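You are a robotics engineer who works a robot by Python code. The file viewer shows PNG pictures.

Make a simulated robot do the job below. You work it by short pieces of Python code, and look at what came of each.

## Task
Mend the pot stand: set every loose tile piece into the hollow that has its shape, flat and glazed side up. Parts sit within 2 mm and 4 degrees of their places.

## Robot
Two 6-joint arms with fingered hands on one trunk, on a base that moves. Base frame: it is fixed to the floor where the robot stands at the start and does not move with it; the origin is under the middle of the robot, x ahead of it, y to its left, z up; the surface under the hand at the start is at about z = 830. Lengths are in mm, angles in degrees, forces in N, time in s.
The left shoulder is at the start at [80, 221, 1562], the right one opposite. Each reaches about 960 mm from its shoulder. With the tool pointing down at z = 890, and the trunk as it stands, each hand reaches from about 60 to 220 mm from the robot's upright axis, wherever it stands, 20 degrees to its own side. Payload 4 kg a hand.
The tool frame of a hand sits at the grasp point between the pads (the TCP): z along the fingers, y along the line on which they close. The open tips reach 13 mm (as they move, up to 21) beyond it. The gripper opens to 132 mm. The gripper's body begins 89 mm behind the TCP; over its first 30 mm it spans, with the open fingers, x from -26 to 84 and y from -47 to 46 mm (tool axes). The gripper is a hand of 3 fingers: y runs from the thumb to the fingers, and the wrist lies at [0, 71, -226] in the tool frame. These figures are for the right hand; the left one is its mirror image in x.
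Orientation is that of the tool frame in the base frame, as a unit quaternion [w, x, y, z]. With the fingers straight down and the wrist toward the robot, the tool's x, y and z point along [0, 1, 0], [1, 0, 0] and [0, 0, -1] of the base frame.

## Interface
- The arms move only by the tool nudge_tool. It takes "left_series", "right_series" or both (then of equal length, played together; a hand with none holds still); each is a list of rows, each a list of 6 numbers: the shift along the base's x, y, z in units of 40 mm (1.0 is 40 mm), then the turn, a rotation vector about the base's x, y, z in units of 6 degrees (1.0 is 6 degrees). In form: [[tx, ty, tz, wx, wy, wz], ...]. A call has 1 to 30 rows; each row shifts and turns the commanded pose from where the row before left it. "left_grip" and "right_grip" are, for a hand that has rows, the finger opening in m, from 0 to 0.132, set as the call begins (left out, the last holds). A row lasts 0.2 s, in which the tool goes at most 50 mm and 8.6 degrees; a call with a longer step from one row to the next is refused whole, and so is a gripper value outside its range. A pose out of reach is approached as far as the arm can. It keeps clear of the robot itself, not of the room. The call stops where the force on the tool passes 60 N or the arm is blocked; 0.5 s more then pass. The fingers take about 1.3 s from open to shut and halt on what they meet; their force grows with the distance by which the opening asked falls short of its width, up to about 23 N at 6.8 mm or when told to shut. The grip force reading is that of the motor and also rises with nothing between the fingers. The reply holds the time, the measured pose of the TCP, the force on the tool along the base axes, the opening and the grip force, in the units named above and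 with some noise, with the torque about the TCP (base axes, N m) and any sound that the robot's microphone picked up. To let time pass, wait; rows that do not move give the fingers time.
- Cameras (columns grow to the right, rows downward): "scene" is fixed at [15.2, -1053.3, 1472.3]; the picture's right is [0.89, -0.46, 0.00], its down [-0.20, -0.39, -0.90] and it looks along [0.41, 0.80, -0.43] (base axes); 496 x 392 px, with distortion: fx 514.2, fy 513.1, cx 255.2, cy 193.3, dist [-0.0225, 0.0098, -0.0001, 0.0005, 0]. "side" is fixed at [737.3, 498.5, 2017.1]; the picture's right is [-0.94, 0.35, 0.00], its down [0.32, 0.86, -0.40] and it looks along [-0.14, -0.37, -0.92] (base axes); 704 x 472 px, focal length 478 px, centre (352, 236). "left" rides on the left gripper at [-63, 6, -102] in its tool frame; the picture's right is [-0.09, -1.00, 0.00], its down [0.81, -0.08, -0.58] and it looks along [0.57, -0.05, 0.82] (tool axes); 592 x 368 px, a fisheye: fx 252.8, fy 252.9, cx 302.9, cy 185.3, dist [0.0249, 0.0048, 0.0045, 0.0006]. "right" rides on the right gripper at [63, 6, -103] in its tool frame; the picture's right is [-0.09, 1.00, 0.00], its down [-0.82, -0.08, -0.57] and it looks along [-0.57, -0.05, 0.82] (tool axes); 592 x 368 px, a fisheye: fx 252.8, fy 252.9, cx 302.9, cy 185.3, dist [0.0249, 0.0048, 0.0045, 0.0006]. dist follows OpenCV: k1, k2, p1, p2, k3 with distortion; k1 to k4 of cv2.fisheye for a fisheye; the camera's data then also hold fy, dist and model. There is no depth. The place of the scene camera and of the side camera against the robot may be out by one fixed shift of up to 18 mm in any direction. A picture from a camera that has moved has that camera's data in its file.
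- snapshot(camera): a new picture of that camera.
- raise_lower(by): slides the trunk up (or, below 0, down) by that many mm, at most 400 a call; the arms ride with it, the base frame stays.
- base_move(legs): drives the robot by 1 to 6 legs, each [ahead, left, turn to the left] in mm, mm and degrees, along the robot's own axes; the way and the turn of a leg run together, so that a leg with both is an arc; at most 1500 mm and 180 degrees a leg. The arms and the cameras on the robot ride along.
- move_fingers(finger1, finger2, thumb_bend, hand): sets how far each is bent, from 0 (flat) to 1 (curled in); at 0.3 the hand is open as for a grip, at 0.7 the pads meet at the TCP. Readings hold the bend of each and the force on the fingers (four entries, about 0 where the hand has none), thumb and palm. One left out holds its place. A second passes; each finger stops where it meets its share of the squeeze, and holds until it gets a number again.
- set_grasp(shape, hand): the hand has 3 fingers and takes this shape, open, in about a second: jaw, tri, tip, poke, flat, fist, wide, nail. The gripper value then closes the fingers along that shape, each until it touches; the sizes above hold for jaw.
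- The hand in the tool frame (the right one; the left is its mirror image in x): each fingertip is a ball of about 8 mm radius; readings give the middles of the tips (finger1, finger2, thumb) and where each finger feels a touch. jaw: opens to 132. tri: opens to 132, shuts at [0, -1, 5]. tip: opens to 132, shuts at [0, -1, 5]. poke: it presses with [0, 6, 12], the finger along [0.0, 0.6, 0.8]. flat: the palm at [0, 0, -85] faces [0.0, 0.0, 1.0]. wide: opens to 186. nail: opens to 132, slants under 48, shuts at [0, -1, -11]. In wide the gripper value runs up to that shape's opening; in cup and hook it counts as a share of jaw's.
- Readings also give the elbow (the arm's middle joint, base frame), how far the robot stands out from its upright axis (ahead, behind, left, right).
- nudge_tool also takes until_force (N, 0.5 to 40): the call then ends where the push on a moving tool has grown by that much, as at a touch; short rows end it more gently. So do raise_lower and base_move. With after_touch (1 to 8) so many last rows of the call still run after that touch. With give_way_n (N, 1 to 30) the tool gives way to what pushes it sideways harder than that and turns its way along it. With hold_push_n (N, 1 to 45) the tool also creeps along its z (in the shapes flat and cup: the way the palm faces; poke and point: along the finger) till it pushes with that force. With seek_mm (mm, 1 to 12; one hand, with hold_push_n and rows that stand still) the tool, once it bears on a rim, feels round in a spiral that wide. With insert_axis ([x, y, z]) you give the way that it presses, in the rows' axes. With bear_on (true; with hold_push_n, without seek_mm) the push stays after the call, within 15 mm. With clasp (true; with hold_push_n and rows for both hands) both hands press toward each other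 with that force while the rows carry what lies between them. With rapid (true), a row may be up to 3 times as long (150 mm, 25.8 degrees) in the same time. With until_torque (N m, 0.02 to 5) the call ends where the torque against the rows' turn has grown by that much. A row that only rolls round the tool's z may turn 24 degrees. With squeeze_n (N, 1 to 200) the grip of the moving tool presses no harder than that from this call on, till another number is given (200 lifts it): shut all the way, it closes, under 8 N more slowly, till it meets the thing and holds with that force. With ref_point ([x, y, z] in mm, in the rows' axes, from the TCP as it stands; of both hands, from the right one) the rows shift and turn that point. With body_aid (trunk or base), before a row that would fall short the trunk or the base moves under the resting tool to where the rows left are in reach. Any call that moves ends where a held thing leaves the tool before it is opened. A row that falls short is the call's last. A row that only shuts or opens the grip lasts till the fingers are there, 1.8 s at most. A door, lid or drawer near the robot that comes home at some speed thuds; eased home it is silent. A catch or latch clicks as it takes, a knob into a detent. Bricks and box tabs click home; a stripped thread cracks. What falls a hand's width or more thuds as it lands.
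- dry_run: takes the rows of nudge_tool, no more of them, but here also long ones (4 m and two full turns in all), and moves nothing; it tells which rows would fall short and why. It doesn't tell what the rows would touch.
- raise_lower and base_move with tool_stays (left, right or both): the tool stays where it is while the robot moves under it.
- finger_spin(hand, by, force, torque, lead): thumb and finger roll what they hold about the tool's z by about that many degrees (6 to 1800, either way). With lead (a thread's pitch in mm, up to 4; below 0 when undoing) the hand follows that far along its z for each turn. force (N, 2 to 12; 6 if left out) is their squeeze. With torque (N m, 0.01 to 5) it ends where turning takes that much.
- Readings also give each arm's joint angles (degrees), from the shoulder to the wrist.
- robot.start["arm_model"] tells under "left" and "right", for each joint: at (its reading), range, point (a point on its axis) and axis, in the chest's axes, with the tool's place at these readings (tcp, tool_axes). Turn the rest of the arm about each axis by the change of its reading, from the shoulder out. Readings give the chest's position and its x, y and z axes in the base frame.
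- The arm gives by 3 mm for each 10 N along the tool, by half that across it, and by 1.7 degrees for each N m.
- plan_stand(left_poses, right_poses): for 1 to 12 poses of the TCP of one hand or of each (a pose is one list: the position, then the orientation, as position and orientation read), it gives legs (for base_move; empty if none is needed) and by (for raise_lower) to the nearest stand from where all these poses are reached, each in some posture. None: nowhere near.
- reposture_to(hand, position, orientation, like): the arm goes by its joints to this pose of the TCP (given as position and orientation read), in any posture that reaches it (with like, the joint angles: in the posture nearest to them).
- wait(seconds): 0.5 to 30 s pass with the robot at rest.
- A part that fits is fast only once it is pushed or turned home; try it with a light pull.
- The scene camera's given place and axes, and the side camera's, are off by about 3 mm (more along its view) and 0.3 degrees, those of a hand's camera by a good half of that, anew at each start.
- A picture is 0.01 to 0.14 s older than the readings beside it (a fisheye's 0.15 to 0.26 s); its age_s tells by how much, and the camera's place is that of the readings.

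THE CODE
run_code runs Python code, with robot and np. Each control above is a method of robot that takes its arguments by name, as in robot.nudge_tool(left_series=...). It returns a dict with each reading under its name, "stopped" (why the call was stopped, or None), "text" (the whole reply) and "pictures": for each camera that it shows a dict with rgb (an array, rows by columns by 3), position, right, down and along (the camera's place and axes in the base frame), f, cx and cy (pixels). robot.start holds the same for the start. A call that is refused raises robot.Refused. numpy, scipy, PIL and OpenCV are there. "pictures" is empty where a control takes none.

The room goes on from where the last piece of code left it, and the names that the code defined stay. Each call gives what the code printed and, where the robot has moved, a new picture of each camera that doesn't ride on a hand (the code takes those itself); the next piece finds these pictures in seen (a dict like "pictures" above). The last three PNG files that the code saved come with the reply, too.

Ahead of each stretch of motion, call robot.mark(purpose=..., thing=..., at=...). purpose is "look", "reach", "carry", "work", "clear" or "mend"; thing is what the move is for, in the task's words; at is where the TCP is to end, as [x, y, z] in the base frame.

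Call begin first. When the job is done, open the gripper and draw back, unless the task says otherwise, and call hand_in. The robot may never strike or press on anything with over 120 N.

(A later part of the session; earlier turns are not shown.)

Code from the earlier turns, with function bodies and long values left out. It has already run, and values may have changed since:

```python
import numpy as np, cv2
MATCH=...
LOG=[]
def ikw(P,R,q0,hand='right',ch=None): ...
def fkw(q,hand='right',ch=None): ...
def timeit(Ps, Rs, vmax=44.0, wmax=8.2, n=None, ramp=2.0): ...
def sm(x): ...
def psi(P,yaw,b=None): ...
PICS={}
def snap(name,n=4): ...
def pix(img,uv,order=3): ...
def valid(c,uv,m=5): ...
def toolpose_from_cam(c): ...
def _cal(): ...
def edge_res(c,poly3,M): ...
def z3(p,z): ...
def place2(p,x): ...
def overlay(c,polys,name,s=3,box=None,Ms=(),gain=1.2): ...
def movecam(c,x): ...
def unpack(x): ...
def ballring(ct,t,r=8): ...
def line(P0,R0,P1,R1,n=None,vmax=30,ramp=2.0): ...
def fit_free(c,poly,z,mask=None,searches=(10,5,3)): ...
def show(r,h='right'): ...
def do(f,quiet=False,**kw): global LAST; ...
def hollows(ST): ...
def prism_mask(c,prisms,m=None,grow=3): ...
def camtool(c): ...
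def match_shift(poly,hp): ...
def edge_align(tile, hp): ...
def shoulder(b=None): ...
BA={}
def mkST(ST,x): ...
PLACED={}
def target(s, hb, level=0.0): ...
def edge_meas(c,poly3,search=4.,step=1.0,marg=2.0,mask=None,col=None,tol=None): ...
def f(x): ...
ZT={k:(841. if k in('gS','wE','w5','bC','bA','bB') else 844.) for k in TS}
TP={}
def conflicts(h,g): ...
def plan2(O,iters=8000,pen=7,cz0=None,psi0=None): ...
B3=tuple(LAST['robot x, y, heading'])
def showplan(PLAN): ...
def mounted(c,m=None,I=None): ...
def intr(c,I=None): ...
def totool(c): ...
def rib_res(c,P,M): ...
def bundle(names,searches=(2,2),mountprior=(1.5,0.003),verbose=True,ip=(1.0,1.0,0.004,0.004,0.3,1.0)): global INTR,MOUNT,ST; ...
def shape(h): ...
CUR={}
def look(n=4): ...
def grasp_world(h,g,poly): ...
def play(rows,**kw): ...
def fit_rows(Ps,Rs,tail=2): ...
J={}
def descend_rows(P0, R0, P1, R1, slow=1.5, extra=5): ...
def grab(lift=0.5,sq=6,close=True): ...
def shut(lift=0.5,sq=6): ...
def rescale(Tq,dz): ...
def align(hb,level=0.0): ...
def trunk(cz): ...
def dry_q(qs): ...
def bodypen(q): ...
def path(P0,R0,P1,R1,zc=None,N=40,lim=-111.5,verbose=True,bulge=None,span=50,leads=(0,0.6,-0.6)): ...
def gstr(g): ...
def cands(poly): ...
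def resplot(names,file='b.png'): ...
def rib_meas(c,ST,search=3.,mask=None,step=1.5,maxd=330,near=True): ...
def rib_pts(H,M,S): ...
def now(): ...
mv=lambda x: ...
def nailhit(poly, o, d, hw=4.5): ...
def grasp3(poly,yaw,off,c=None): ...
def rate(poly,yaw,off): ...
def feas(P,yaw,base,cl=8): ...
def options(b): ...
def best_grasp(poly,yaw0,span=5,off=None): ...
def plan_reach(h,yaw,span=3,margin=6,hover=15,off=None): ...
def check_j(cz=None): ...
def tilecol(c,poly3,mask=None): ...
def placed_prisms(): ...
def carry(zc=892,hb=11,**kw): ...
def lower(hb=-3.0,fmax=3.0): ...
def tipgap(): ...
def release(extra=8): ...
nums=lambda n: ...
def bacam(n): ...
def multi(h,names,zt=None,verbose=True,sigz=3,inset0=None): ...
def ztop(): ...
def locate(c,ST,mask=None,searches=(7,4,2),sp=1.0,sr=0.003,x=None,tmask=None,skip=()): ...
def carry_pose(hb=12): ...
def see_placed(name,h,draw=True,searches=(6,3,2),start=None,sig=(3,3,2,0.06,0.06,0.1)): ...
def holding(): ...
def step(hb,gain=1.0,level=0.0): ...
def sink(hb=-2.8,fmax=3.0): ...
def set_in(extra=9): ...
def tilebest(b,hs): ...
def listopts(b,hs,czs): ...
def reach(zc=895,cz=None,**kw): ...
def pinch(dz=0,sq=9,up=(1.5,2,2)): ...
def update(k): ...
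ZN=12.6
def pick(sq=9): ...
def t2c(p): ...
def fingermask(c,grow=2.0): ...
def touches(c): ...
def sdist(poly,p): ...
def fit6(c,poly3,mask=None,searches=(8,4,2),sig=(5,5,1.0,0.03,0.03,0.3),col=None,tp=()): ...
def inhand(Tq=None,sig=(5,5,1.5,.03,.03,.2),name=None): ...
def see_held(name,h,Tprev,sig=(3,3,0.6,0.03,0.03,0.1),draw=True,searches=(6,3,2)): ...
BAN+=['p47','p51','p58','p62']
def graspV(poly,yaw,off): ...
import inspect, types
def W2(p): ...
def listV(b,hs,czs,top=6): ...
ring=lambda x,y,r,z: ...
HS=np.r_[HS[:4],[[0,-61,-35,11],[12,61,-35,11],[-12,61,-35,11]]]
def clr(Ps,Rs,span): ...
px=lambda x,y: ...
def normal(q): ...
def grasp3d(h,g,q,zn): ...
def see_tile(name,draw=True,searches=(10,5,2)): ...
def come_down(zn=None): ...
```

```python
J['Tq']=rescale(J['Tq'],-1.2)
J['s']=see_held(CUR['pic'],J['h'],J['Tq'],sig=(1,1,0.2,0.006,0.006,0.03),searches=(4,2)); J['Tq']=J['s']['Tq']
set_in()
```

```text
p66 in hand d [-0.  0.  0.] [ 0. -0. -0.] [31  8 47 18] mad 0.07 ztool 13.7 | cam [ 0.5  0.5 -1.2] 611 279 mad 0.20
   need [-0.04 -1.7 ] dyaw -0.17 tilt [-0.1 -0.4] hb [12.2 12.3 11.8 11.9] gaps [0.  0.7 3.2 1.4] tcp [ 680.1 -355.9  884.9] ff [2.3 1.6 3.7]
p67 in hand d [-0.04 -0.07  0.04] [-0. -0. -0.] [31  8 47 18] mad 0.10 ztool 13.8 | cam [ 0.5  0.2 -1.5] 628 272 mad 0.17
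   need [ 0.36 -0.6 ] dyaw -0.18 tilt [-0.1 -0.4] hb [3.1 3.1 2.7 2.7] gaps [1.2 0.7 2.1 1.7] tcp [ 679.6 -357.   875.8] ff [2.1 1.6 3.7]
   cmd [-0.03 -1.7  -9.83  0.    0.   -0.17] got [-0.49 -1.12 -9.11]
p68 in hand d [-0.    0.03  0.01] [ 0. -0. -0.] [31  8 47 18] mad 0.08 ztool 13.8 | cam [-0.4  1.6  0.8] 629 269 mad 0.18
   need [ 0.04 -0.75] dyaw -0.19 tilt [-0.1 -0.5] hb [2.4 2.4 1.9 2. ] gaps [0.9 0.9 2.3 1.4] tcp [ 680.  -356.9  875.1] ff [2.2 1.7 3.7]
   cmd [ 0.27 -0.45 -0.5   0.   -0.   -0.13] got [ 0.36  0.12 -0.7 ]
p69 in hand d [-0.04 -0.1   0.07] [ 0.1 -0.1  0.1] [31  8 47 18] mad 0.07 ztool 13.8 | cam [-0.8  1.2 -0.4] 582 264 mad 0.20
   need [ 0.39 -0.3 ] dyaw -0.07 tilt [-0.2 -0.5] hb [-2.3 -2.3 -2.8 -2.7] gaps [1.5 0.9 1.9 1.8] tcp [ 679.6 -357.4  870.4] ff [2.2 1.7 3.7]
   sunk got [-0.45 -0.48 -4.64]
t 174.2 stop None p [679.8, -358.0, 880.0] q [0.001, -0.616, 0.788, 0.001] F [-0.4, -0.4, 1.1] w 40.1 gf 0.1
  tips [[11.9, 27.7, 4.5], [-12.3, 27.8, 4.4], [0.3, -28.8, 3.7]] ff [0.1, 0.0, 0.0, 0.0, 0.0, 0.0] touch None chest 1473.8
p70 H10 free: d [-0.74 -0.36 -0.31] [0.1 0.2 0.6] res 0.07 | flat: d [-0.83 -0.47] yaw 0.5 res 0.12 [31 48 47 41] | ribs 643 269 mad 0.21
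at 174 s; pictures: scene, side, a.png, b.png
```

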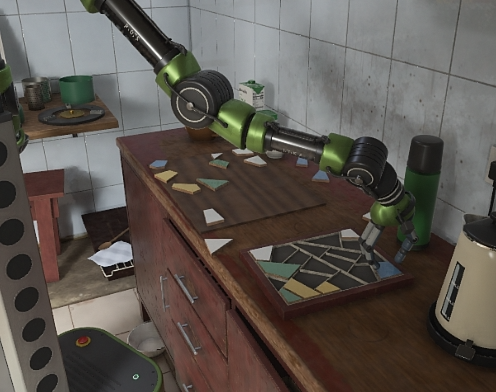

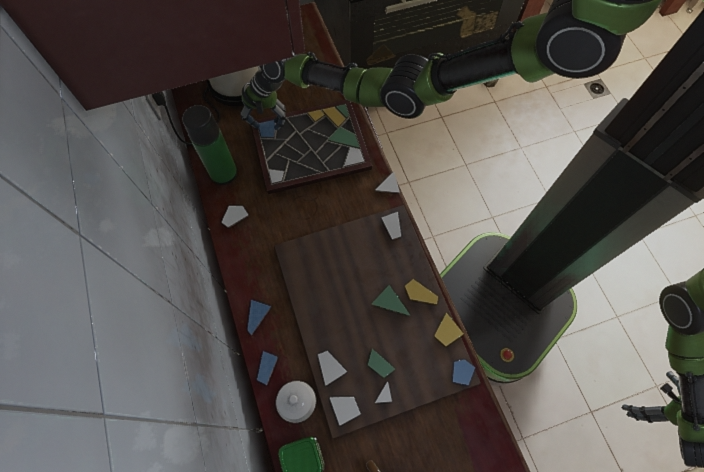

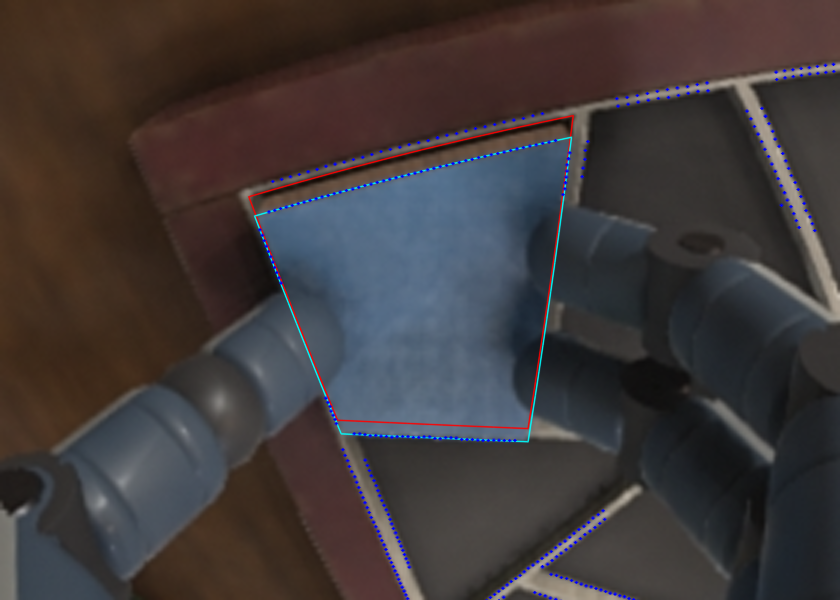

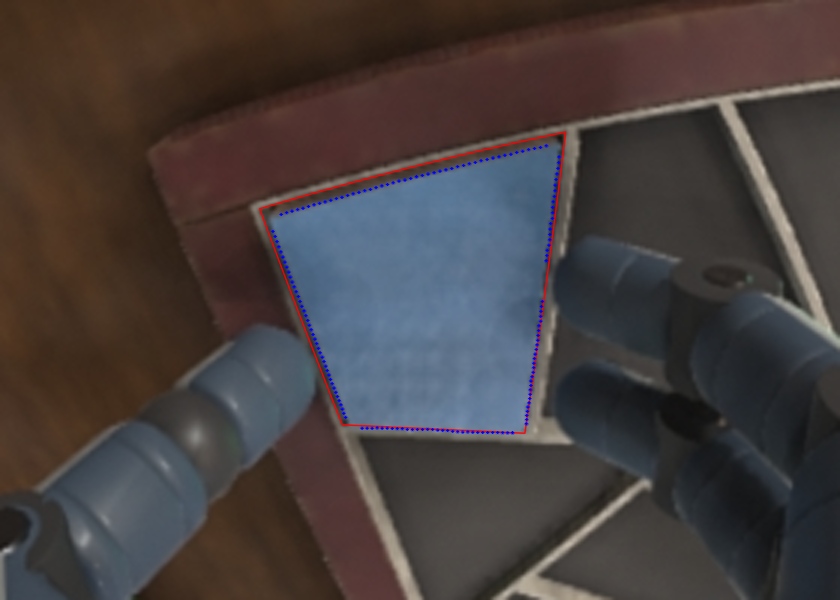

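```python
ws={n:c['read'].get('right_gripper_width') for n,c in PICS.items() if 'read' in c}
print(ws)
def grid(name,out):
    c=totool(PICS[name]); polys=[]
    for y in range(-90,91,10): polys.append((np.array([[0,y,-90.],[0,y,15.]]),(255,0,0) if y%50==0 else (120,120,0)))
    for z in range(-90,16,15): polys.append((np.array([[0,-90.,z],[0,90.,z]]),(0,255,255)))
    overlay(c,polys,out,3,(80,110,560,368),gain=1.5)
big=max(ws,key=lambda n:ws[n] or 0); print(big,ws[big],PICS[big]['read']['right_fingertips'],PICS[big]['read']['right_shape'])
grid('p63','a.png'); grid(big,'b.png')
```

```text
{'p1': 51.6, 'p2': 51.4, 'p3': 51.4, 'p4': 51.4, 'p5': 51.4, 'p6': 51.4, 'p7': 31.2, 'r0': 132.0, 'p8': 31.2, 'p9': 31.0, 'p10': 31.0, 'p11': 31.0, 'p12': 31.0, 'p13': 44.4, 'p14': 37.8, 'p15': 35.8, 'p16': 17.5, 'p17': 17.5, 'p18': 17.5, 'p19': 18.5, 'p20': 29.2, 'p21': 62.0, 'p22': 62.3, 'p23': 41.1, 'p24': 18.4, 'p25': 61.6, 'p26': 61.8, 'p27': 39.2, 'p28': 33.4, 'p29': 33.4, 'p30': 33.2, 'p31': 33.2, 'p32': 49.1, 'p33': 44.7, 'p34': 44.7, 'p35': 23.5, 'p36': 22.2, 'p37': 22.2, 'p38': 22.1, 'p39': 21.6, 'p40': 21.5, 'p41': 25.8, 'p42': 58.8, 'p43': 58.8, 'p44': 31.5, 'p45': 31.7, 'p46': 31.7, 'p47': 31.7, 'p48': 31.7, 'p49': 31.7, 'p50': 31.7, 'p51': 39.8, 'p52': 76.6, 'p53': 76.6, 'p54': 21.0, 'p55': 51.9, 'p56': 51.9, 'p57': 25.5, 'p58': 24.4, 'p59': 24.4, 'p60': 24.4, 'p61': 24.4, 'p62': 31.9, 'p63': 59.8, 'p64': 59.8, 'p65': 32.4, 'p66': 32.2, 'p67': 32.2, 'p68': 32.2, 'p69': 32.2, 'p70': 40.1}
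r0 132.0 [[12.0, 74.2, 5.3], [-12.6, 73.4, 4.8], [-0.1, -75.5, 3.9]] jaw
at 174 s; pictures: a.png, b.png
```

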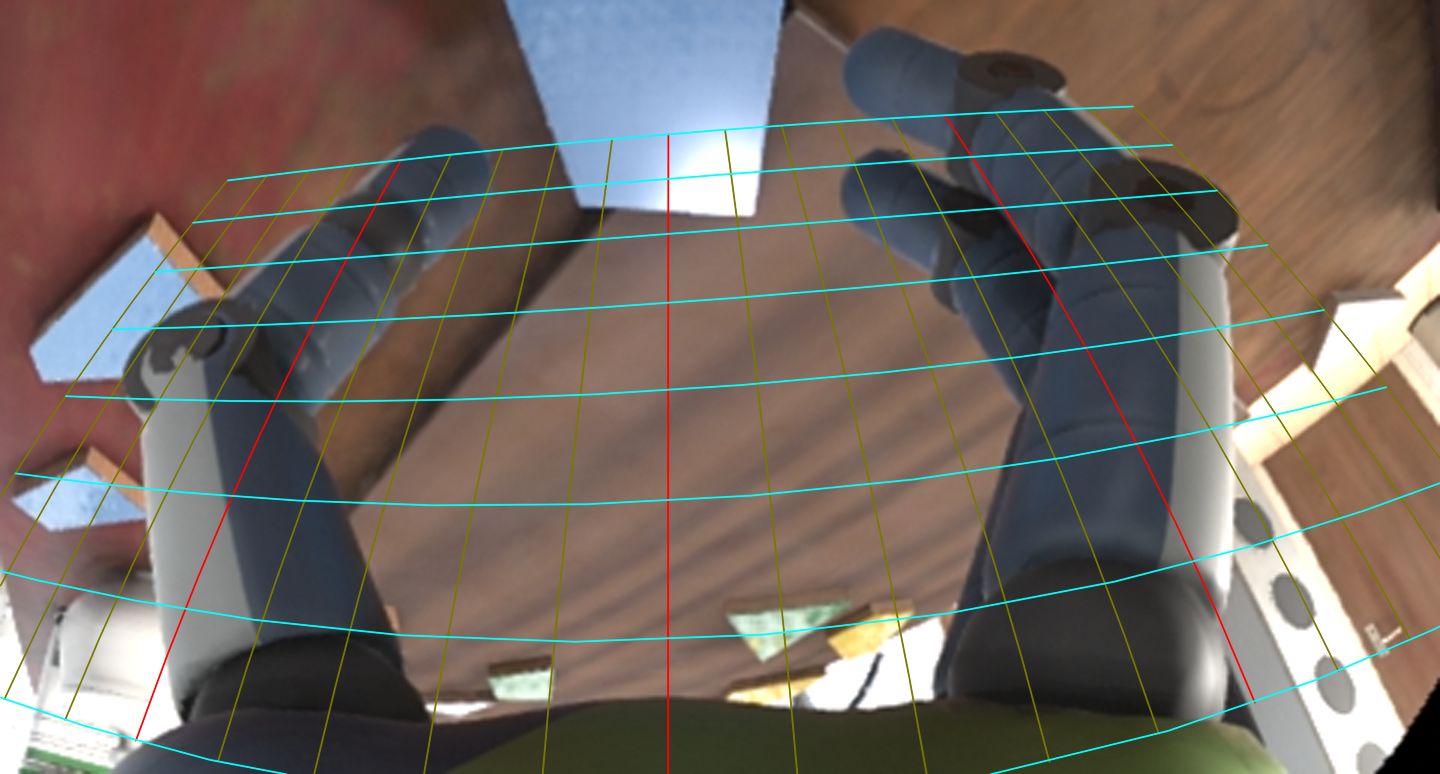

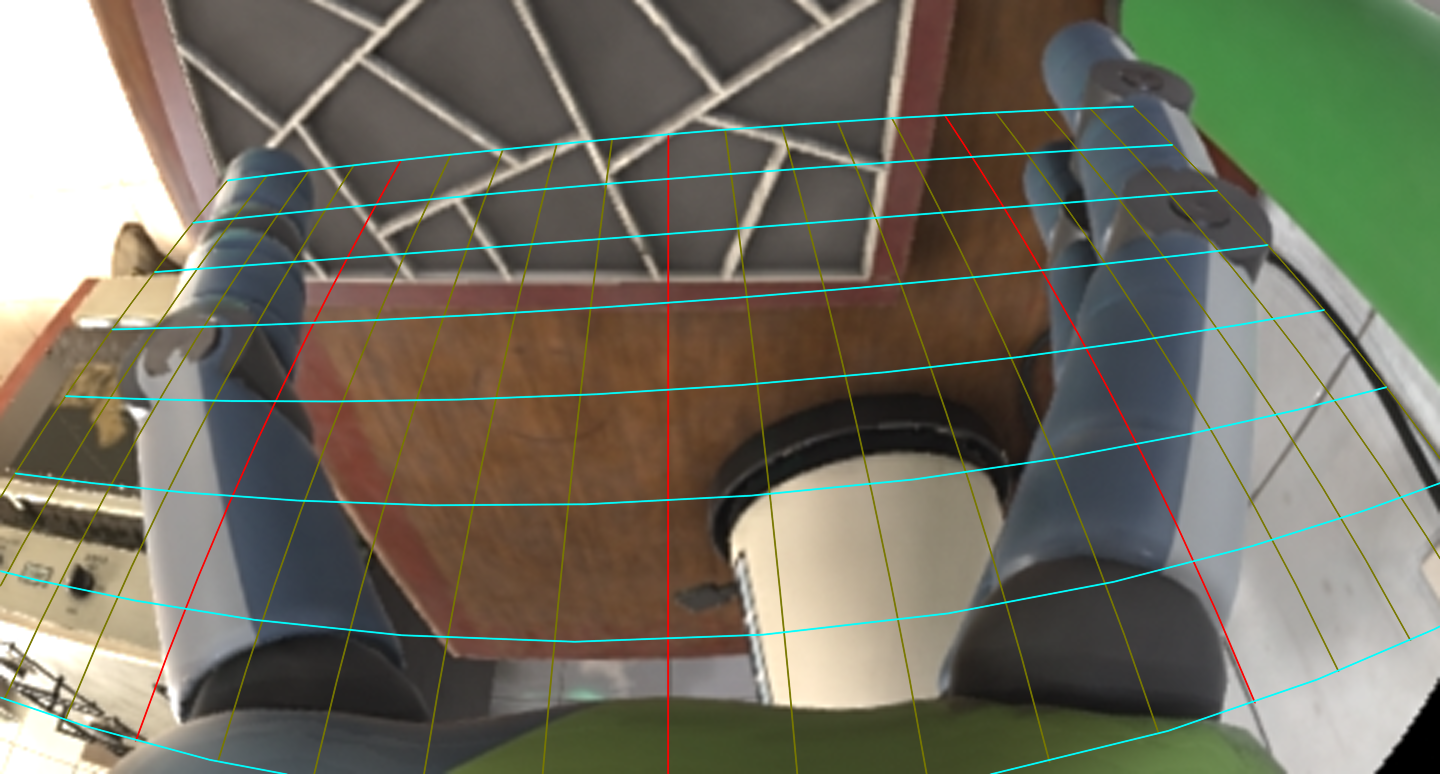

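```python
HS[4:,2]=-42
rem=[h for h in MATCH if h not in PLACED]
listopts(B3,rem,[1340,1400,1475,1550])
listV(B3,[11],[1340,1400,1475,1550],5)
c=mounted(PICS['p63'])
overlay(c,[(np.array([[x,-330,830.],[x,400,830.]]),col) for x,col in ((900,(255,0,0)),(920,(0,255,255)),(940,(255,0,255)))]+[z3(TP[k],ZT[k]) for k in ('w5','bB','bA')],'a.png',2,gain=1.6)
```

```text
2 y5 1340:- | 1400:y-147 c66 w88 J7 -93>105 | 1475:y33 c36 w89 J7 79>-73 | 1550:y33 c36 w89 J7 71>-64
3 bB 1340:- | 1400:- | 1475:- | 1550:-
4 gT 1340:y-147 c53 w71v J7 -152>116 | 1400:y-147 c53 w71v J7 -148>111 | 1475:y-111 c47 w60 J7 163>72 | 1550:y-111 c47 w60 J7 160>62
6 bl5 1340:y54 c11 w47 J7 103>-92 | 1400:y-126 c10 w48 J7 -88>88 | 1475:y-126 c10 w48 J7 -79>79 | 1550:y123 c30 w59 J7 23>-138
7 bA 1340:- | 1400:- | 1475:- | 1550:-
8 wD 1340:- | 1400:y120 c9 w68 J7 -93>-158 | 1475:y117 c16 w69 J7 -83>-150 | 1550:y120 c9 w68 J7 -77>-148
9 wE 1340:y-108 c73 w66v J7 -107>71 | 1400:y-114 c36 w66v J7 -95>69 | 1475:- | 1550:-
11 w5 1340:y78 c18 w69 J7 127>-120 | 1400:y78 c18 w69 J7 120>-114 | 1475:- | 1550:-
12 wA 1340:y-165 c3 w52 J7 -141>115 | 1400:y-165 c3 w52 J7 -136>110 | 1475:y-165 c3 w52 J7 -127>101 | 1550:-
16 wT 1340:y174 c35 w31v J7 97>130 | 1400:y-165 c26 w32 J7 73>107 | 1475:y-165 c26 w32 J7 63>100 | 1550:y18 c28 w27 J7 -82>-64
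18 gA 1340:y-144 c25 w62 J7 96>107 | 1400:y-144 c25 w62 J7 89>101 | 1475:y114 c23 w36 J7 -163>-148 | 1550:y114 c23 w36 J7 -159>-143
19 wB 1340:- | 1400:y117 c10 w70 J7 -67>-159 | 1475:y-159 c28 w51 J7 -142>102 | 1550:-
20 yA 1340:y42 c24 w54 J7 110>-100 | 1400:y33 c16 w55 J7 109>-86 | 1475:y33 c16 w55 J7 102>-78 | 1550:y-150 c16 w54 J7 -55>81
11 w5 yaw 86.0 off 0.0 w 66.9 ang 4 worst 4 ds -2.6 com 2.1 nang [36. 18.  1.] edges [0, 4, 2] cost 7 wb 66 ['1340(119>-127)', '1400(111>-122)']
11 w5 yaw 156.0 off -2.0 w 48.2 ang 7 worst 7 ds 0.1 com 2.7 nang [40. 34.  2.] edges [1, 0, 3] cost 7 wb 47 []
11 w5 yaw 18.0 off 5.0 w 58.7 ang 1 worst 1 ds 8.8 com 0.9 nang [50. 40.  2.] edges [4, 3, 1] cost 7 wb 58 ['1400(-156>-58)']
11 w5 yaw 24.0 off 3.0 w 58.7 ang 7 worst 7 ds 8.0 com 3.0 nang [44. 46.  8.] edges [4, 3, 1] cost 11 wb 57 ['1400(-164>-64)']
11 w5 yaw 92.0 off 0.0 w 68.1 ang 10 worst 10 ds -4.2 com 2.3 nang [30. 24.  7.] edges [0, 4, 2] cost 14 wb 66 ['1340(112>-133)']
at 174 s; pictures: a.png
```

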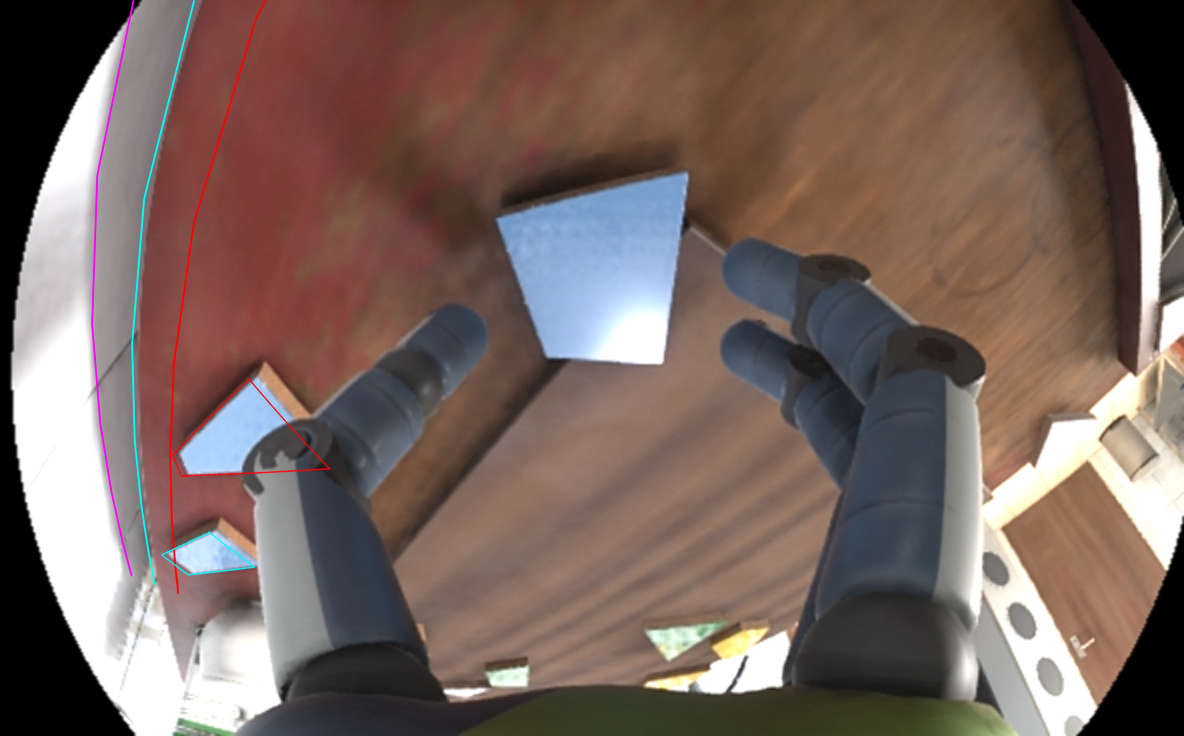

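```python
def plan_V(h,yaw,off,margin=4,hover=15):
    k=MATCH[h][0]; g=graspV(shape(h),yaw,off); g['cost']=0
    J.clear(); J.update(h=h,k=k,g=g,open=max(g['w'],g['wb'])+2*margin); print(k,gstr(g))
    xy,R=grasp_world(h,g,TP[k]); J['hover']=(np.r_[xy,ZT[k]+ZN+hover],R)
plan_reach(11,78,margin=3); check_j(1400); print(J['hover'][0].round(1))
plan_V(11,86,0); check_j(1400); print(J['hover'][0].round(1))
plan_V(11,18,5); check_j(1400); print(J['hover'][0].round(1))
c=bacam('p62') if 'p62' in BAN else movecam(mounted(PICS['p62']),BA['p62']['x'])
overlay(c,[z3(TP['w5'],ZT['w5'])],'a.png',4,(0,0,220,120))
print(TP['w5'].round(1))
```

```text
w5 yaw 78.0 off -5.0 w 69.3 ang 10 worst 11 ds 3.2 com 2.4 nang [ 0. 10.  7.] edges [-1, 4, 2] cost 18
  hover True [ 49.  43.   0.  43.  33. -61. 123.] clear 7 body 0
  pick True [ 49.  44.   0.  39.  34. -58. 120.] clear 7 body 0
  over True [  65.   32.    0.   65.  -36.  -79. -116.] clear 71 body 0
  place True [  65.   32.    0.   62.  -36.  -77. -114.] clear 71 body 0
[ 844.7 -127.7  866.3]
w5 yaw 86.0 off 0.0 w 66.9 ang 4 worst 4 ds -2.6 com 2.1 nang [36. 18.  1.] edges [0, 4, 2] cost 0
  hover True [ 49.  47.   0.  36.  37. -63. 112.] clear 8 body 0
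  pick True [ 49.  49.   0.  30.  38. -60. 109.] clear 8 body 0
  over True [  66.   30.    0.   69.  -33.  -75. -124.] clear 68 body 0
  place True [  66.   30.    0.   66.  -33.  -73. -122.] clear 68 body 0
[ 847.6 -131.6  866.3]
w5 yaw 18.0 off 5.0 w 58.7 ang 1 worst 1 ds 8.8 com 0.9 nang [50. 40.  2.] edges [4, 3, 1] cost 0
  hover True [  43.   38.    0.   53.  -14.  -53. -157.] clear 19 body 0
  pick True [  43.   38.    0.   50.  -15.  -50. -156.] clear 19 body 0
  over True [  65.   48.    0.   37.  -34. -107.  -60.] clear 48 body 0
  place True [  65.   49.    0.   32.  -33. -103.  -58.] clear 46 body 0
[ 838.5 -133.2  866.3]
[[ 817.9 -151.2]
 [ 852.1 -164.5]
 [ 883.1 -123.9]
 [ 870.6 -104. ]
 [ 809.8 -120. ]]
at 174 s; pictures: a.png
```

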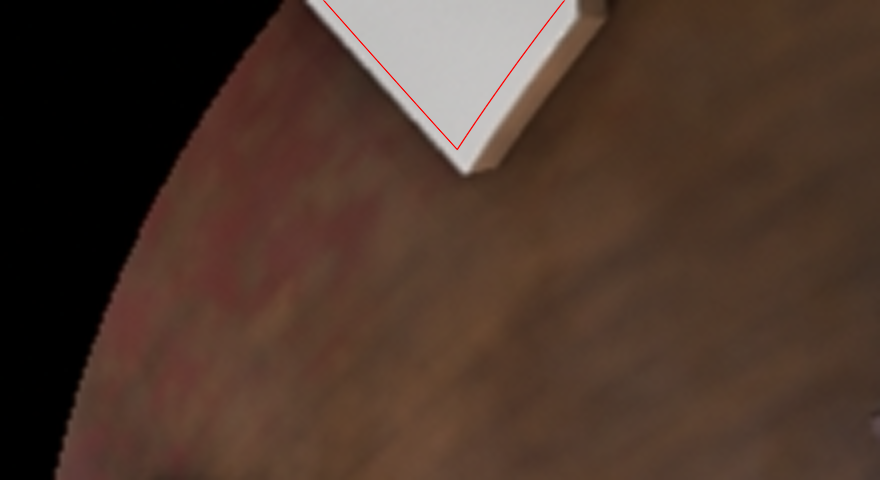

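```python
TP['w5']=TP['w5']+[-2.5,0]; update('w5')
plan_V(11,86,0,margin=3); J['cl']=7
D=75; P0,Rr0=now(); P1,R1_=J['hover']; Ps,Rs=path(P0,Rr0,P1+[0,0,D],R1_,zc=895+D,span=J['open']/2+16,verbose=2,v1=(-80,30)); print(len(fit_rows(Ps,Rs))); clr(Ps,Rs,50)
```

```text
w5 [ 843.6 -132.5] -126.8
w5 yaw 86.0 off 0.0 w 66.9 ang 4 worst 4 ds -2.6 com 2.1 nang [36. 18.  1.] edges [0, 4, 2] cost 0
    path yaw 166->213 lead 0.0 bulge 0 tilt 0 err 0.000 clear -8 body 0 Jmin [ 49.  30.   0.  37.  23. -74. 113.] Jmax [ 72.  46.   0.  71.  36. -49. 142.]
    path yaw 166->213 lead 0.0 bulge 60 tilt 0 err 0.000 clear -31 body 0 Jmin [ 49.  35.   0.  37.  24. -69. 113.] Jmax [ 72.  46.   0.  59.  36. -49. 142.]
    path yaw 166->213 lead 0.0 bulge -60 tilt 0 err 0.000 clear 11 body 0 Jmin [ 49.  20.   0.  37.  23. -79. 113.] Jmax [ 72.  46.   0.  86.  36. -49. 142.]
path yaw 166->213 lead 0.0 bulge -60 tilt 0 err 0.000 clear 11 body 0 Jmin [ 49.  20.   0.  37.  23. -79. 113.] Jmax [ 72.  46.   0.  86.  36. -49. 142.]
14
0 [ 679. -357.  879.] 166 [67, 80, 34, 96, 84, 121, 141] [121, 89]
2 [ 679. -357.  905.] 166 [67, 80, 34, 104, 84, 121, 141] [121, 89]
4 [ 679. -357.  928.] 166 [67, 82, 34, 114, 84, 121, 141] [121, 89]
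6 [ 679. -352.  947.] 167 [71, 90, 37, 127, 89, 125, 144] [125, 93]
8 [ 677. -341.  961.] 169 [83, 105, 48, 143, 82, 134, 154] [135, 95]
10 [ 675. -323.  969.] 171 [89, 120, 64, 159, 71, 149, 170] [151, 87]
12 [ 673. -301.  970.] 174 [85, 119, 84, 170, 62, 167, 175] [160, 80]
14 [ 671. -276.  970.] 178 [84, 118, 107, 171, 57, 179, 178] [160, 76]
16 [ 671. -249.  970.] -178 [85, 119, 116, 171, 58, 178, 180] [161, 78]
18 [ 674. -222.  970.] -174 [87, 119, 103, 170, 65, 175, 181] [161, 83]
20 [ 683. -198.  970.] -169 [87, 117, 88, 166, 75, 168, 179] [157, 89]
22 [ 697. -176.  970.] -165 [85, 112, 71, 157, 85, 157, 171] [149, 94]
24 [ 718. -159.  970.] -161 [78, 102, 52, 143, 92, 140, 157] [136, 97]
26 [ 745. -147.  970.] -157 [69, 88, 32, 125, 99, 118, 138] [119, 99]
28 [ 774. -139.  970.] -153 [61, 75, 17, 107, 78, 95, 117] [101, 96]
30 [ 803. -134.  969.] -151 [54, 63, 12, 90, 50, 74, 97] [84, 68]
32 [ 828. -132.  966.] -149 [46, 55, 16, 77, 27, 59, 83] [73, 45]
34 [ 842. -132.  962.] -147 [32, 51, 23, 68, 13, 51, 75] [68, 30]
36 [ 845. -132.  956.] -147 [29, 48, 20, 63, 11, 50, 74] [67, 28]
38 [ 845. -132.  949.] -147 [29, 46, 20, 57, 11, 50, 74] [67, 28]
40 [ 845. -132.  941.] -147 [29, 44, 20, 52, 11, 50, 74] [67, 28]
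at 174 s; pictures: scene, side
```

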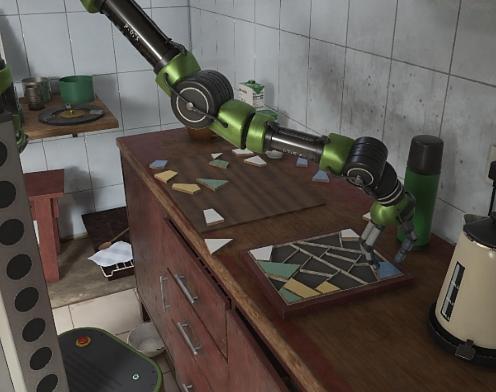

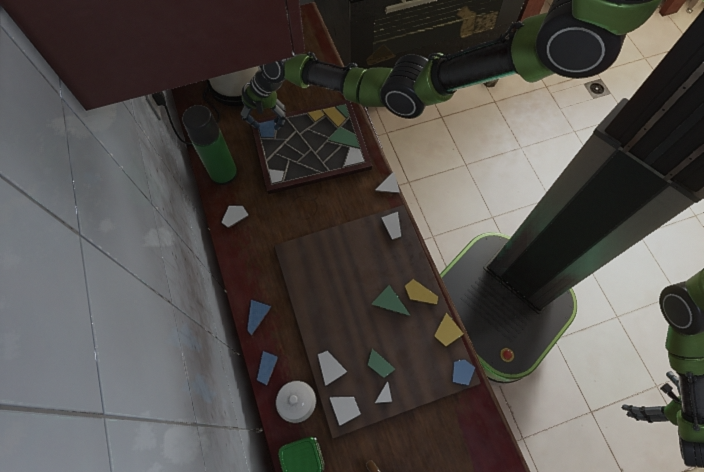

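```python
Ps,Rs=path(P0,Rr0,P1+[0,0,D],R1_,zc=895+D,span=J['open']/2+16,v1=(-40,100),bulge=-40,leads=(0,)); clr(Ps[20:],Rs[20:],50)
q,mad=reach(zc=895,cz=1400,v1=(-40,100),bulge=-40,leads=(0,))
```

```text
path yaw 166->213 lead 0.0 bulge -40 tilt 0 err 0.000 clear 11 body 0 Jmin [ 49.  23.   0.  37.  23. -76. 113.] Jmax [ 72.  46.   0.  82.  36. -49. 142.]
0 [ 715. -181.  970.] -169 [67, 96, 57, 143, 66, 141, 154] [133, 76]
2 [ 731. -155.  970.] -165 [72, 95, 45, 137, 86, 134, 151] [130, 91]
4 [ 750. -137.  970.] -161 [74, 93, 37, 129, 99, 123, 143] [124, 103]
6 [ 772. -126.  970.] -157 [73, 87, 30, 117, 79, 109, 131] [114, 98]
8 [ 794. -122.  970.] -153 [68, 78, 25, 104, 58, 92, 115] [101, 76]
10 [ 816. -124.  969.] -151 [58, 68, 22, 90, 38, 75, 99] [87, 56]
12 [ 833. -128.  966.] -149 [41, 58, 22, 78, 22, 60, 84] [76, 39]
14 [ 843. -131.  962.] -147 [31, 51, 22, 68, 12, 51, 75] [69, 29]
16 [ 845. -132.  956.] -147 [29, 48, 20, 63, 11, 50, 74] [67, 28]
18 [ 845. -132.  949.] -147 [29, 46, 20, 57, 11, 50, 74] [67, 28]
20 [ 845. -132.  941.] -147 [29, 44, 20, 52, 11, 50, 74] [67, 28]
path yaw 166->213 lead 0.0 bulge -40 tilt 0 err 0.000 clear 11 body 0 Jmin [ 49.  23.   0.  37.  23. -75. 113.] Jmax [ 72.  47.   0.  82.  36. -49. 142.]
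t 177.3 stop None p [844.9, -134.8, 940.5] q [0.0, 0.876, -0.482, 0.002] F [0.2, 0.4, 0.1] w 72.7 gf 0.2
  tips [[11.5, 44.2, 4.8], [-12.5, 43.5, 4.1], [0.3, -45.1, 4.0]] ff [0.1, 0.0, 0.0, 0.0, 0.0, 0.1] touch None chest 1474.7
t 178.8 stop None p [845.4, -134.2, 867.3] q [0.001, 0.876, -0.482, 0.003] F [0.0, 0.3, -0.3] w 72.7 gf 0.0
  tips [[11.5, 44.2, 4.8], [-12.5, 43.5, 4.1], [0.3, -45.1, 4.0]] ff [0.1, 0.0, 0.1, 0.0, 0.0, 0.0] touch None chest 1402.4
tile w5 d [ 0.6  2.  -0.7] rot [ 0.  -0.1  0.2] [31 45 18 57 27] mad 0.18
at 179 s; pictures: scene, side, a.png
```

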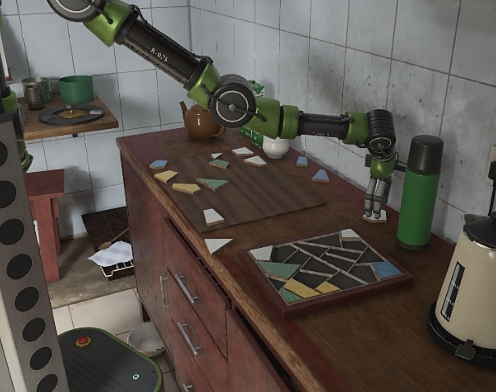

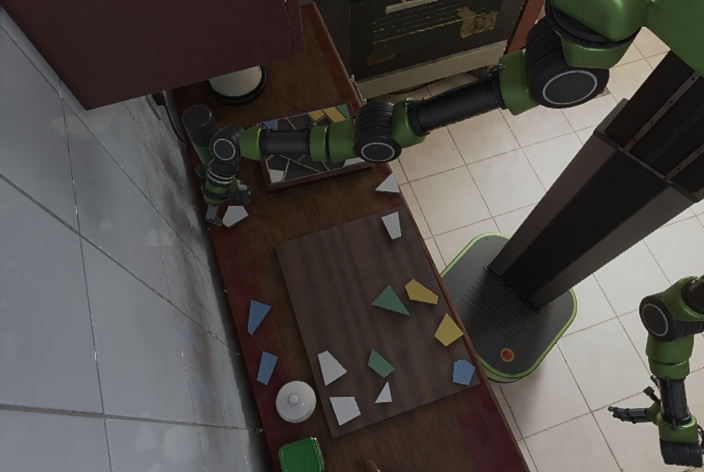

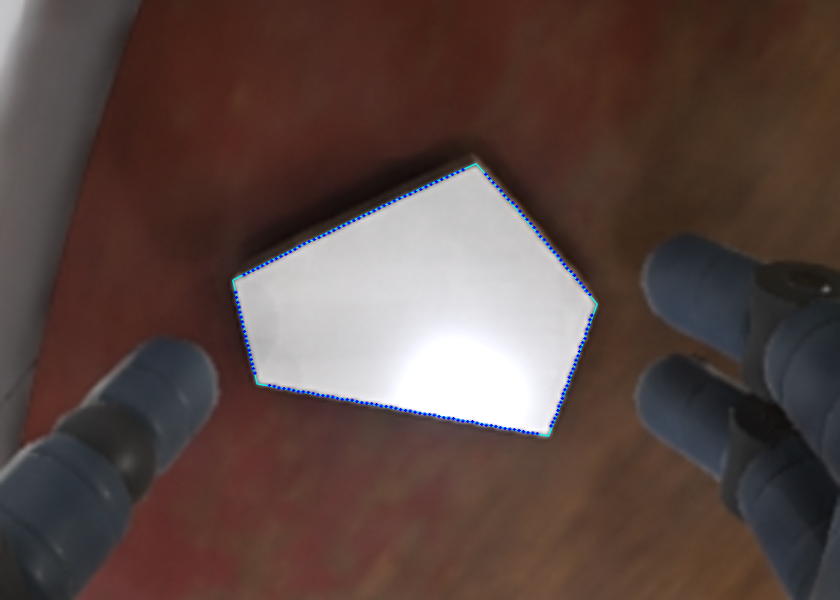

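```python
def pick(sq=9,zn=None):
    x=come_down(zn)
    if abs(x[2])>2.6 or np.hypot(*x[:2])>3.5: raise RuntimeError('check pose')
    if x[2]>0.7 or x[2]<-1.2:
        do(robot.nudge_tool,quiet=True,right_series=[[0,0,-x[2]/40,0,0,0]])
    pinch(sq=sq); print('holding',holding()); return holding()
pick(sq=8,zn=12.0)
```

```text
down d [-0.5 -0.5  0.5] [ 0.1  0.1 -0. ] z 12.52 [31 45 18 57 27] mad 0.13 ff [0.1, 0.0, 0.0, 0.0, 0.1, 0.1] z read 847.8
t 183.1 stop None p [845.7, -128.7, 855.3] q [0.001, 0.878, -0.478, 0.001] F [0.5, 0.1, -0.1] w 47.9 gf 8.0
  tips [[11.3, 29.6, 5.3], [-12.4, 33.1, 5.1], [0.1, -33.6, 4.4]] ff [2.6, 2.5, 0.1, 0.0, 5.1, 0.0] touch [[7.1, 29.1, 14.4], [-8.4, 31.7, 13.2], [-2.8, -35.6, 13.2]] chest 1402.4
held d [ 0.7 -0.7  0.5] [0.4 0.3 0.4] top z under tips [14.3 14.5 13.6] [15 42  0 53  4] mad 0.14 touch off [-0.7 -0.6  1. ]
holding True
at 183 s; pictures: scene, side, c.png
```

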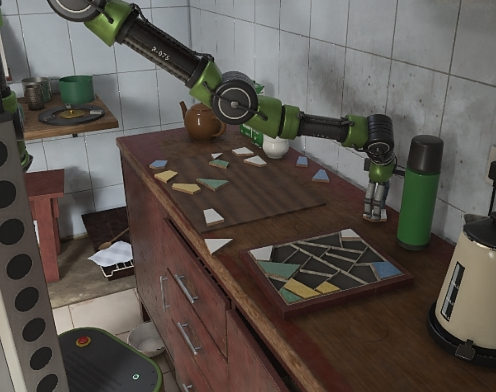

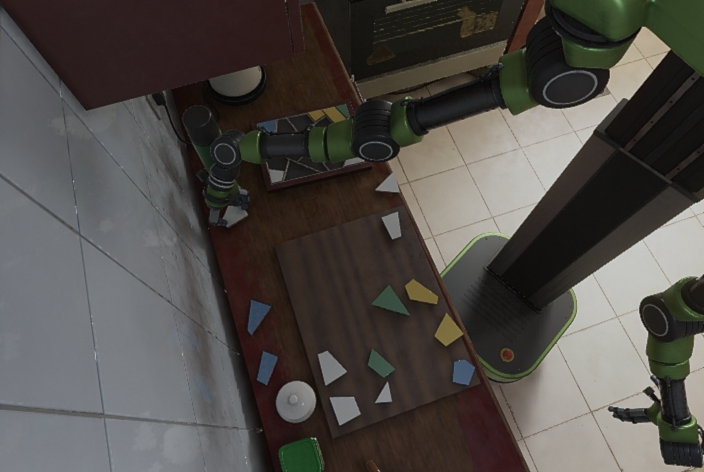

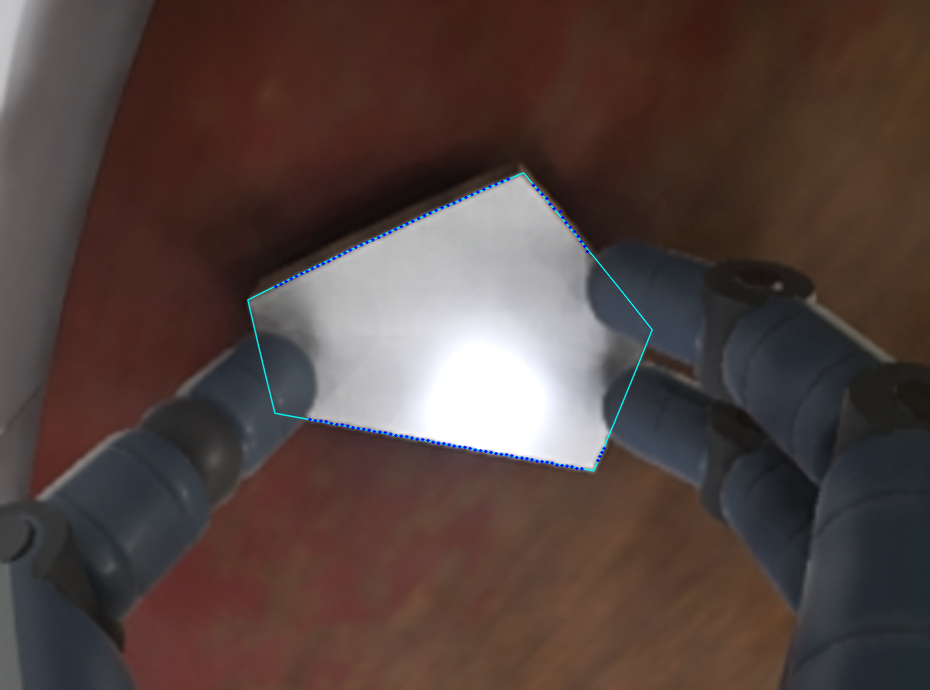

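```python
J['usetouch']=True
P1,R1_=carry_pose(11); P0,Rr0=now(); sp=max(J['g']['w']/2+10,np.abs(J['Tq'][:,:2]).max())+12
Ps,Rs=path(P0,Rr0,P1,R1_,zc=897,span=sp,verbose=2,v0=(-110,110)); print(len(fit_rows(Ps,Rs,3))); clr(Ps,Rs,sp)
```

```text
path yaw -147->86 lead 0.0 bulge 0 tilt 36 err 0.000 clear 11 body 0 Jmin [  49.   19.    0.   33.  -41. -113. -125.] Jmax [ 65.  48.   0.  91.  41. -61. 114.]
    path yaw -147->86 lead 0.0 bulge 60 tilt 28 err 0.000 clear 6 body 0 Jmin [  49.   30.    0.   33.  -41. -113. -125.] Jmax [ 65.  48.   0.  70.  41. -61. 114.]
    path yaw -147->86 lead 0.0 bulge -60 tilt 40 err 0.000 clear 11 body 0 Jmin [  49.    7.    0.   33.  -42. -113. -125.] Jmax [ 65.  48.   0. 106.  42. -61. 114.]
    path yaw -147->86 lead 0.6 bulge 0 tilt 36 err 0.000 clear 11 body 0 Jmin [  49.   20.    0.   33.  -41. -113. -125.] Jmax [ 65.  48.   0.  89.  41. -61. 114.]
    path yaw -147->86 lead 0.6 bulge 60 tilt 28 err 0.000 clear 11 body 0 Jmin [  49.   30.    0.   33.  -41. -112. -125.] Jmax [ 65.  48.   0.  70.  40. -61. 114.]
    path yaw -147->86 lead 0.6 bulge -60 tilt 40 err 0.000 clear 11 body 0 Jmin [  49.    9.    0.   33.  -42. -113. -125.] Jmax [ 65.  48.   0. 104.  42. -61. 114.]
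    path yaw -147->86 lead -0.6 bulge 0 tilt 36 err 0.000 clear 11 body 0 Jmin [  49.   19.    0.   33.  -41. -113. -125.] Jmax [ 65.  48.   0.  91.  41. -61. 114.]
    path yaw -147->86 lead -0.6 bulge 60 tilt 30 err 0.000 clear 11 body 0 Jmin [  49.   30.    0.   33.  -41. -112. -125.] Jmax [ 65.  48.   0.  70.  41. -61. 114.]
    path yaw -147->86 lead -0.6 bulge -60 tilt 40 err 0.000 clear 11 body 0 Jmin [  49.    8.    0.   33.  -42. -113. -125.] Jmax [ 65.  48.   0. 105.  41. -61. 114.]
path yaw -147->86 lead 0.0 bulge 0 tilt 36 err 0.000 clear 11 body 0 Jmin [  49.   19.    0.   33.  -41. -113. -125.] Jmax [ 65.  48.   0.  91.  41. -61. 114.]
35
0 [ 845. -130.  855.] -147 [29, 43, 20, 17, 11, 51, 75] [67, 23]
2 [ 845. -130.  867.] -147 [29, 43, 20, 18, 11, 51, 75] [67, 23]
4 [ 845. -130.  878.] -147 [29, 43, 20, 19, 11, 51, 75] [67, 23]
6 [ 839. -129.  886.] -144 [36, 44, 24, 22, 19, 52, 76] [68, 31]
8 [ 822. -126.  893.] -136 [54, 49, 31, 29, 42, 55, 78] [71, 52]
10 [ 799. -125.  896.] -124 [70, 62, 42, 44, 77, 60, 83] [74, 83]
12 [ 773. -127.  897.] -109 [88, 85, 63, 69, 123, 66, 87] [76, 120]
14 [ 748. -136.  900.] -90 [111, 114, 93, 100, 171, 72, 90] [75, 150]
16 [ 727. -152.  908.] -70 [129, 138, 125, 128, 181, 78, 90] [74, 152]
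18 [ 710. -174.  912.] -48 [138, 151, 149, 143, 182, 81, 88] [72, 148]
20 [ 697. -201.  913.] -26 [137, 151, 162, 143, 180, 82, 82] [69, 146]
22 [ 686. -231.  910.] -4 [130, 141, 166, 130, 180, 81, 75] [67, 148]
24 [ 677. -261.  906.] 18 [122, 128, 170, 114, 181, 84, 72] [72, 155]
26 [ 668. -288.  897.] 37 [114, 111, 174, 91, 158, 93, 77] [84, 152]
28 [ 659. -310.  897.] 55 [112, 104, 181, 80, 120, 110, 90] [103, 122]
30 [ 649. -327.  897.] 69 [109, 108, 179, 83, 93, 130, 107] [123, 101]
32 [ 641. -337.  895.] 79 [96, 117, 160, 95, 77, 148, 124] [140, 89]
34 [ 636. -343.  893.] 85 [91, 116, 152, 105, 70, 159, 135] [151, 83]
36 [ 636. -344.  891.] 86 [91, 116, 151, 106, 69, 161, 137] [152, 82]
38 [ 636. -344.  887.] 86 [91, 116, 151, 106, 69, 161, 137] [152, 82]
40 [ 636. -344.  884.] 86 [91, 116, 151, 105, 69, 161, 137] [152, 82]
at 183 s; pictures: scene, side
```

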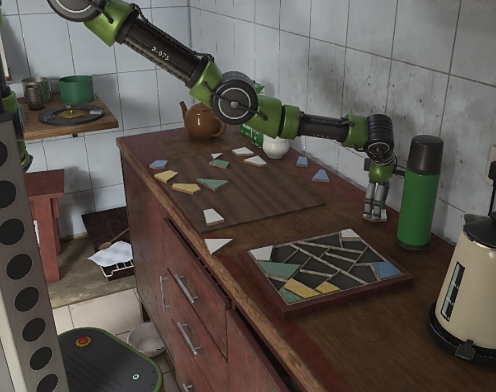

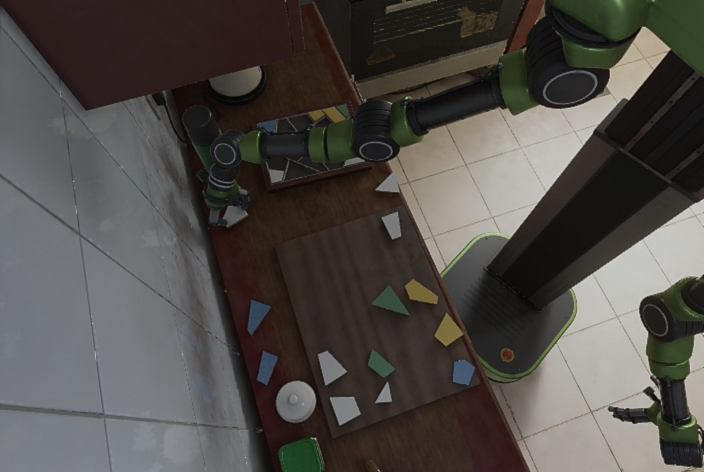

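```python
carry(zc=899,v0=(-110,110),bulge=0,leads=(0,))
```

```text
path yaw -147->86 lead 0.0 bulge 0 tilt 36 err 0.000 clear 11 body 0 Jmin [  49.   19.    0.   33.  -41. -113. -125.] Jmax [ 65.  48.   0.  91.  41. -61. 114.]
t 184.4 stop stopped in row 5 (right hand): the held thing left the tool; p [817.9, -126.1, 894.4] q [0.002, 0.927, -0.375, 0.022] F [-0.2, 0.2, 0.6] w 27.6 gf 0.0
  tips [[11.6, 20.2, 5.0], [-12.3, 22.8, 4.8], [0.2, -22.5, 3.5]] ff [0.0, 0.1, 0.0, 0.0, 0.0, 0.0] touch None chest 1402.4
  TEXT ['stopped in row 5 (right hand): the held thing left the tool; the commanded pose is now the measured one']
Traceback (most recent call last):
  File "code115", line 1, in <module>
    carry(zc=899,v0=(-110,110),bulge=0,leads=(0,))
    ~~~~~^^^^^^^^^^^^^^^^^^^^^^^^^^^^^^^^^^^^^^^^^
  File "code70", line 6, in carry
    P0,Rr0=now(); Ps,Rs=path(P0,Rr0,P1,R1_,zc=zc,span=max(J['g']['w']/2+10,np.abs(J['Tq'][:,:2]).max())+12,**kw); r=play(fit_rows(Ps,Rs,3))
                                                                                                                    ~~~~^^^^^^^^^^^^^^^^^^^
  File "code42", line 58, in play
    if r['stopped']: raise RuntimeError('stopped')
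                     ^^^^^^^^^^^^^^^^^^^^^^^^^^^^^
RuntimeError: stopped
at 185 s; pictures: scene, side
```

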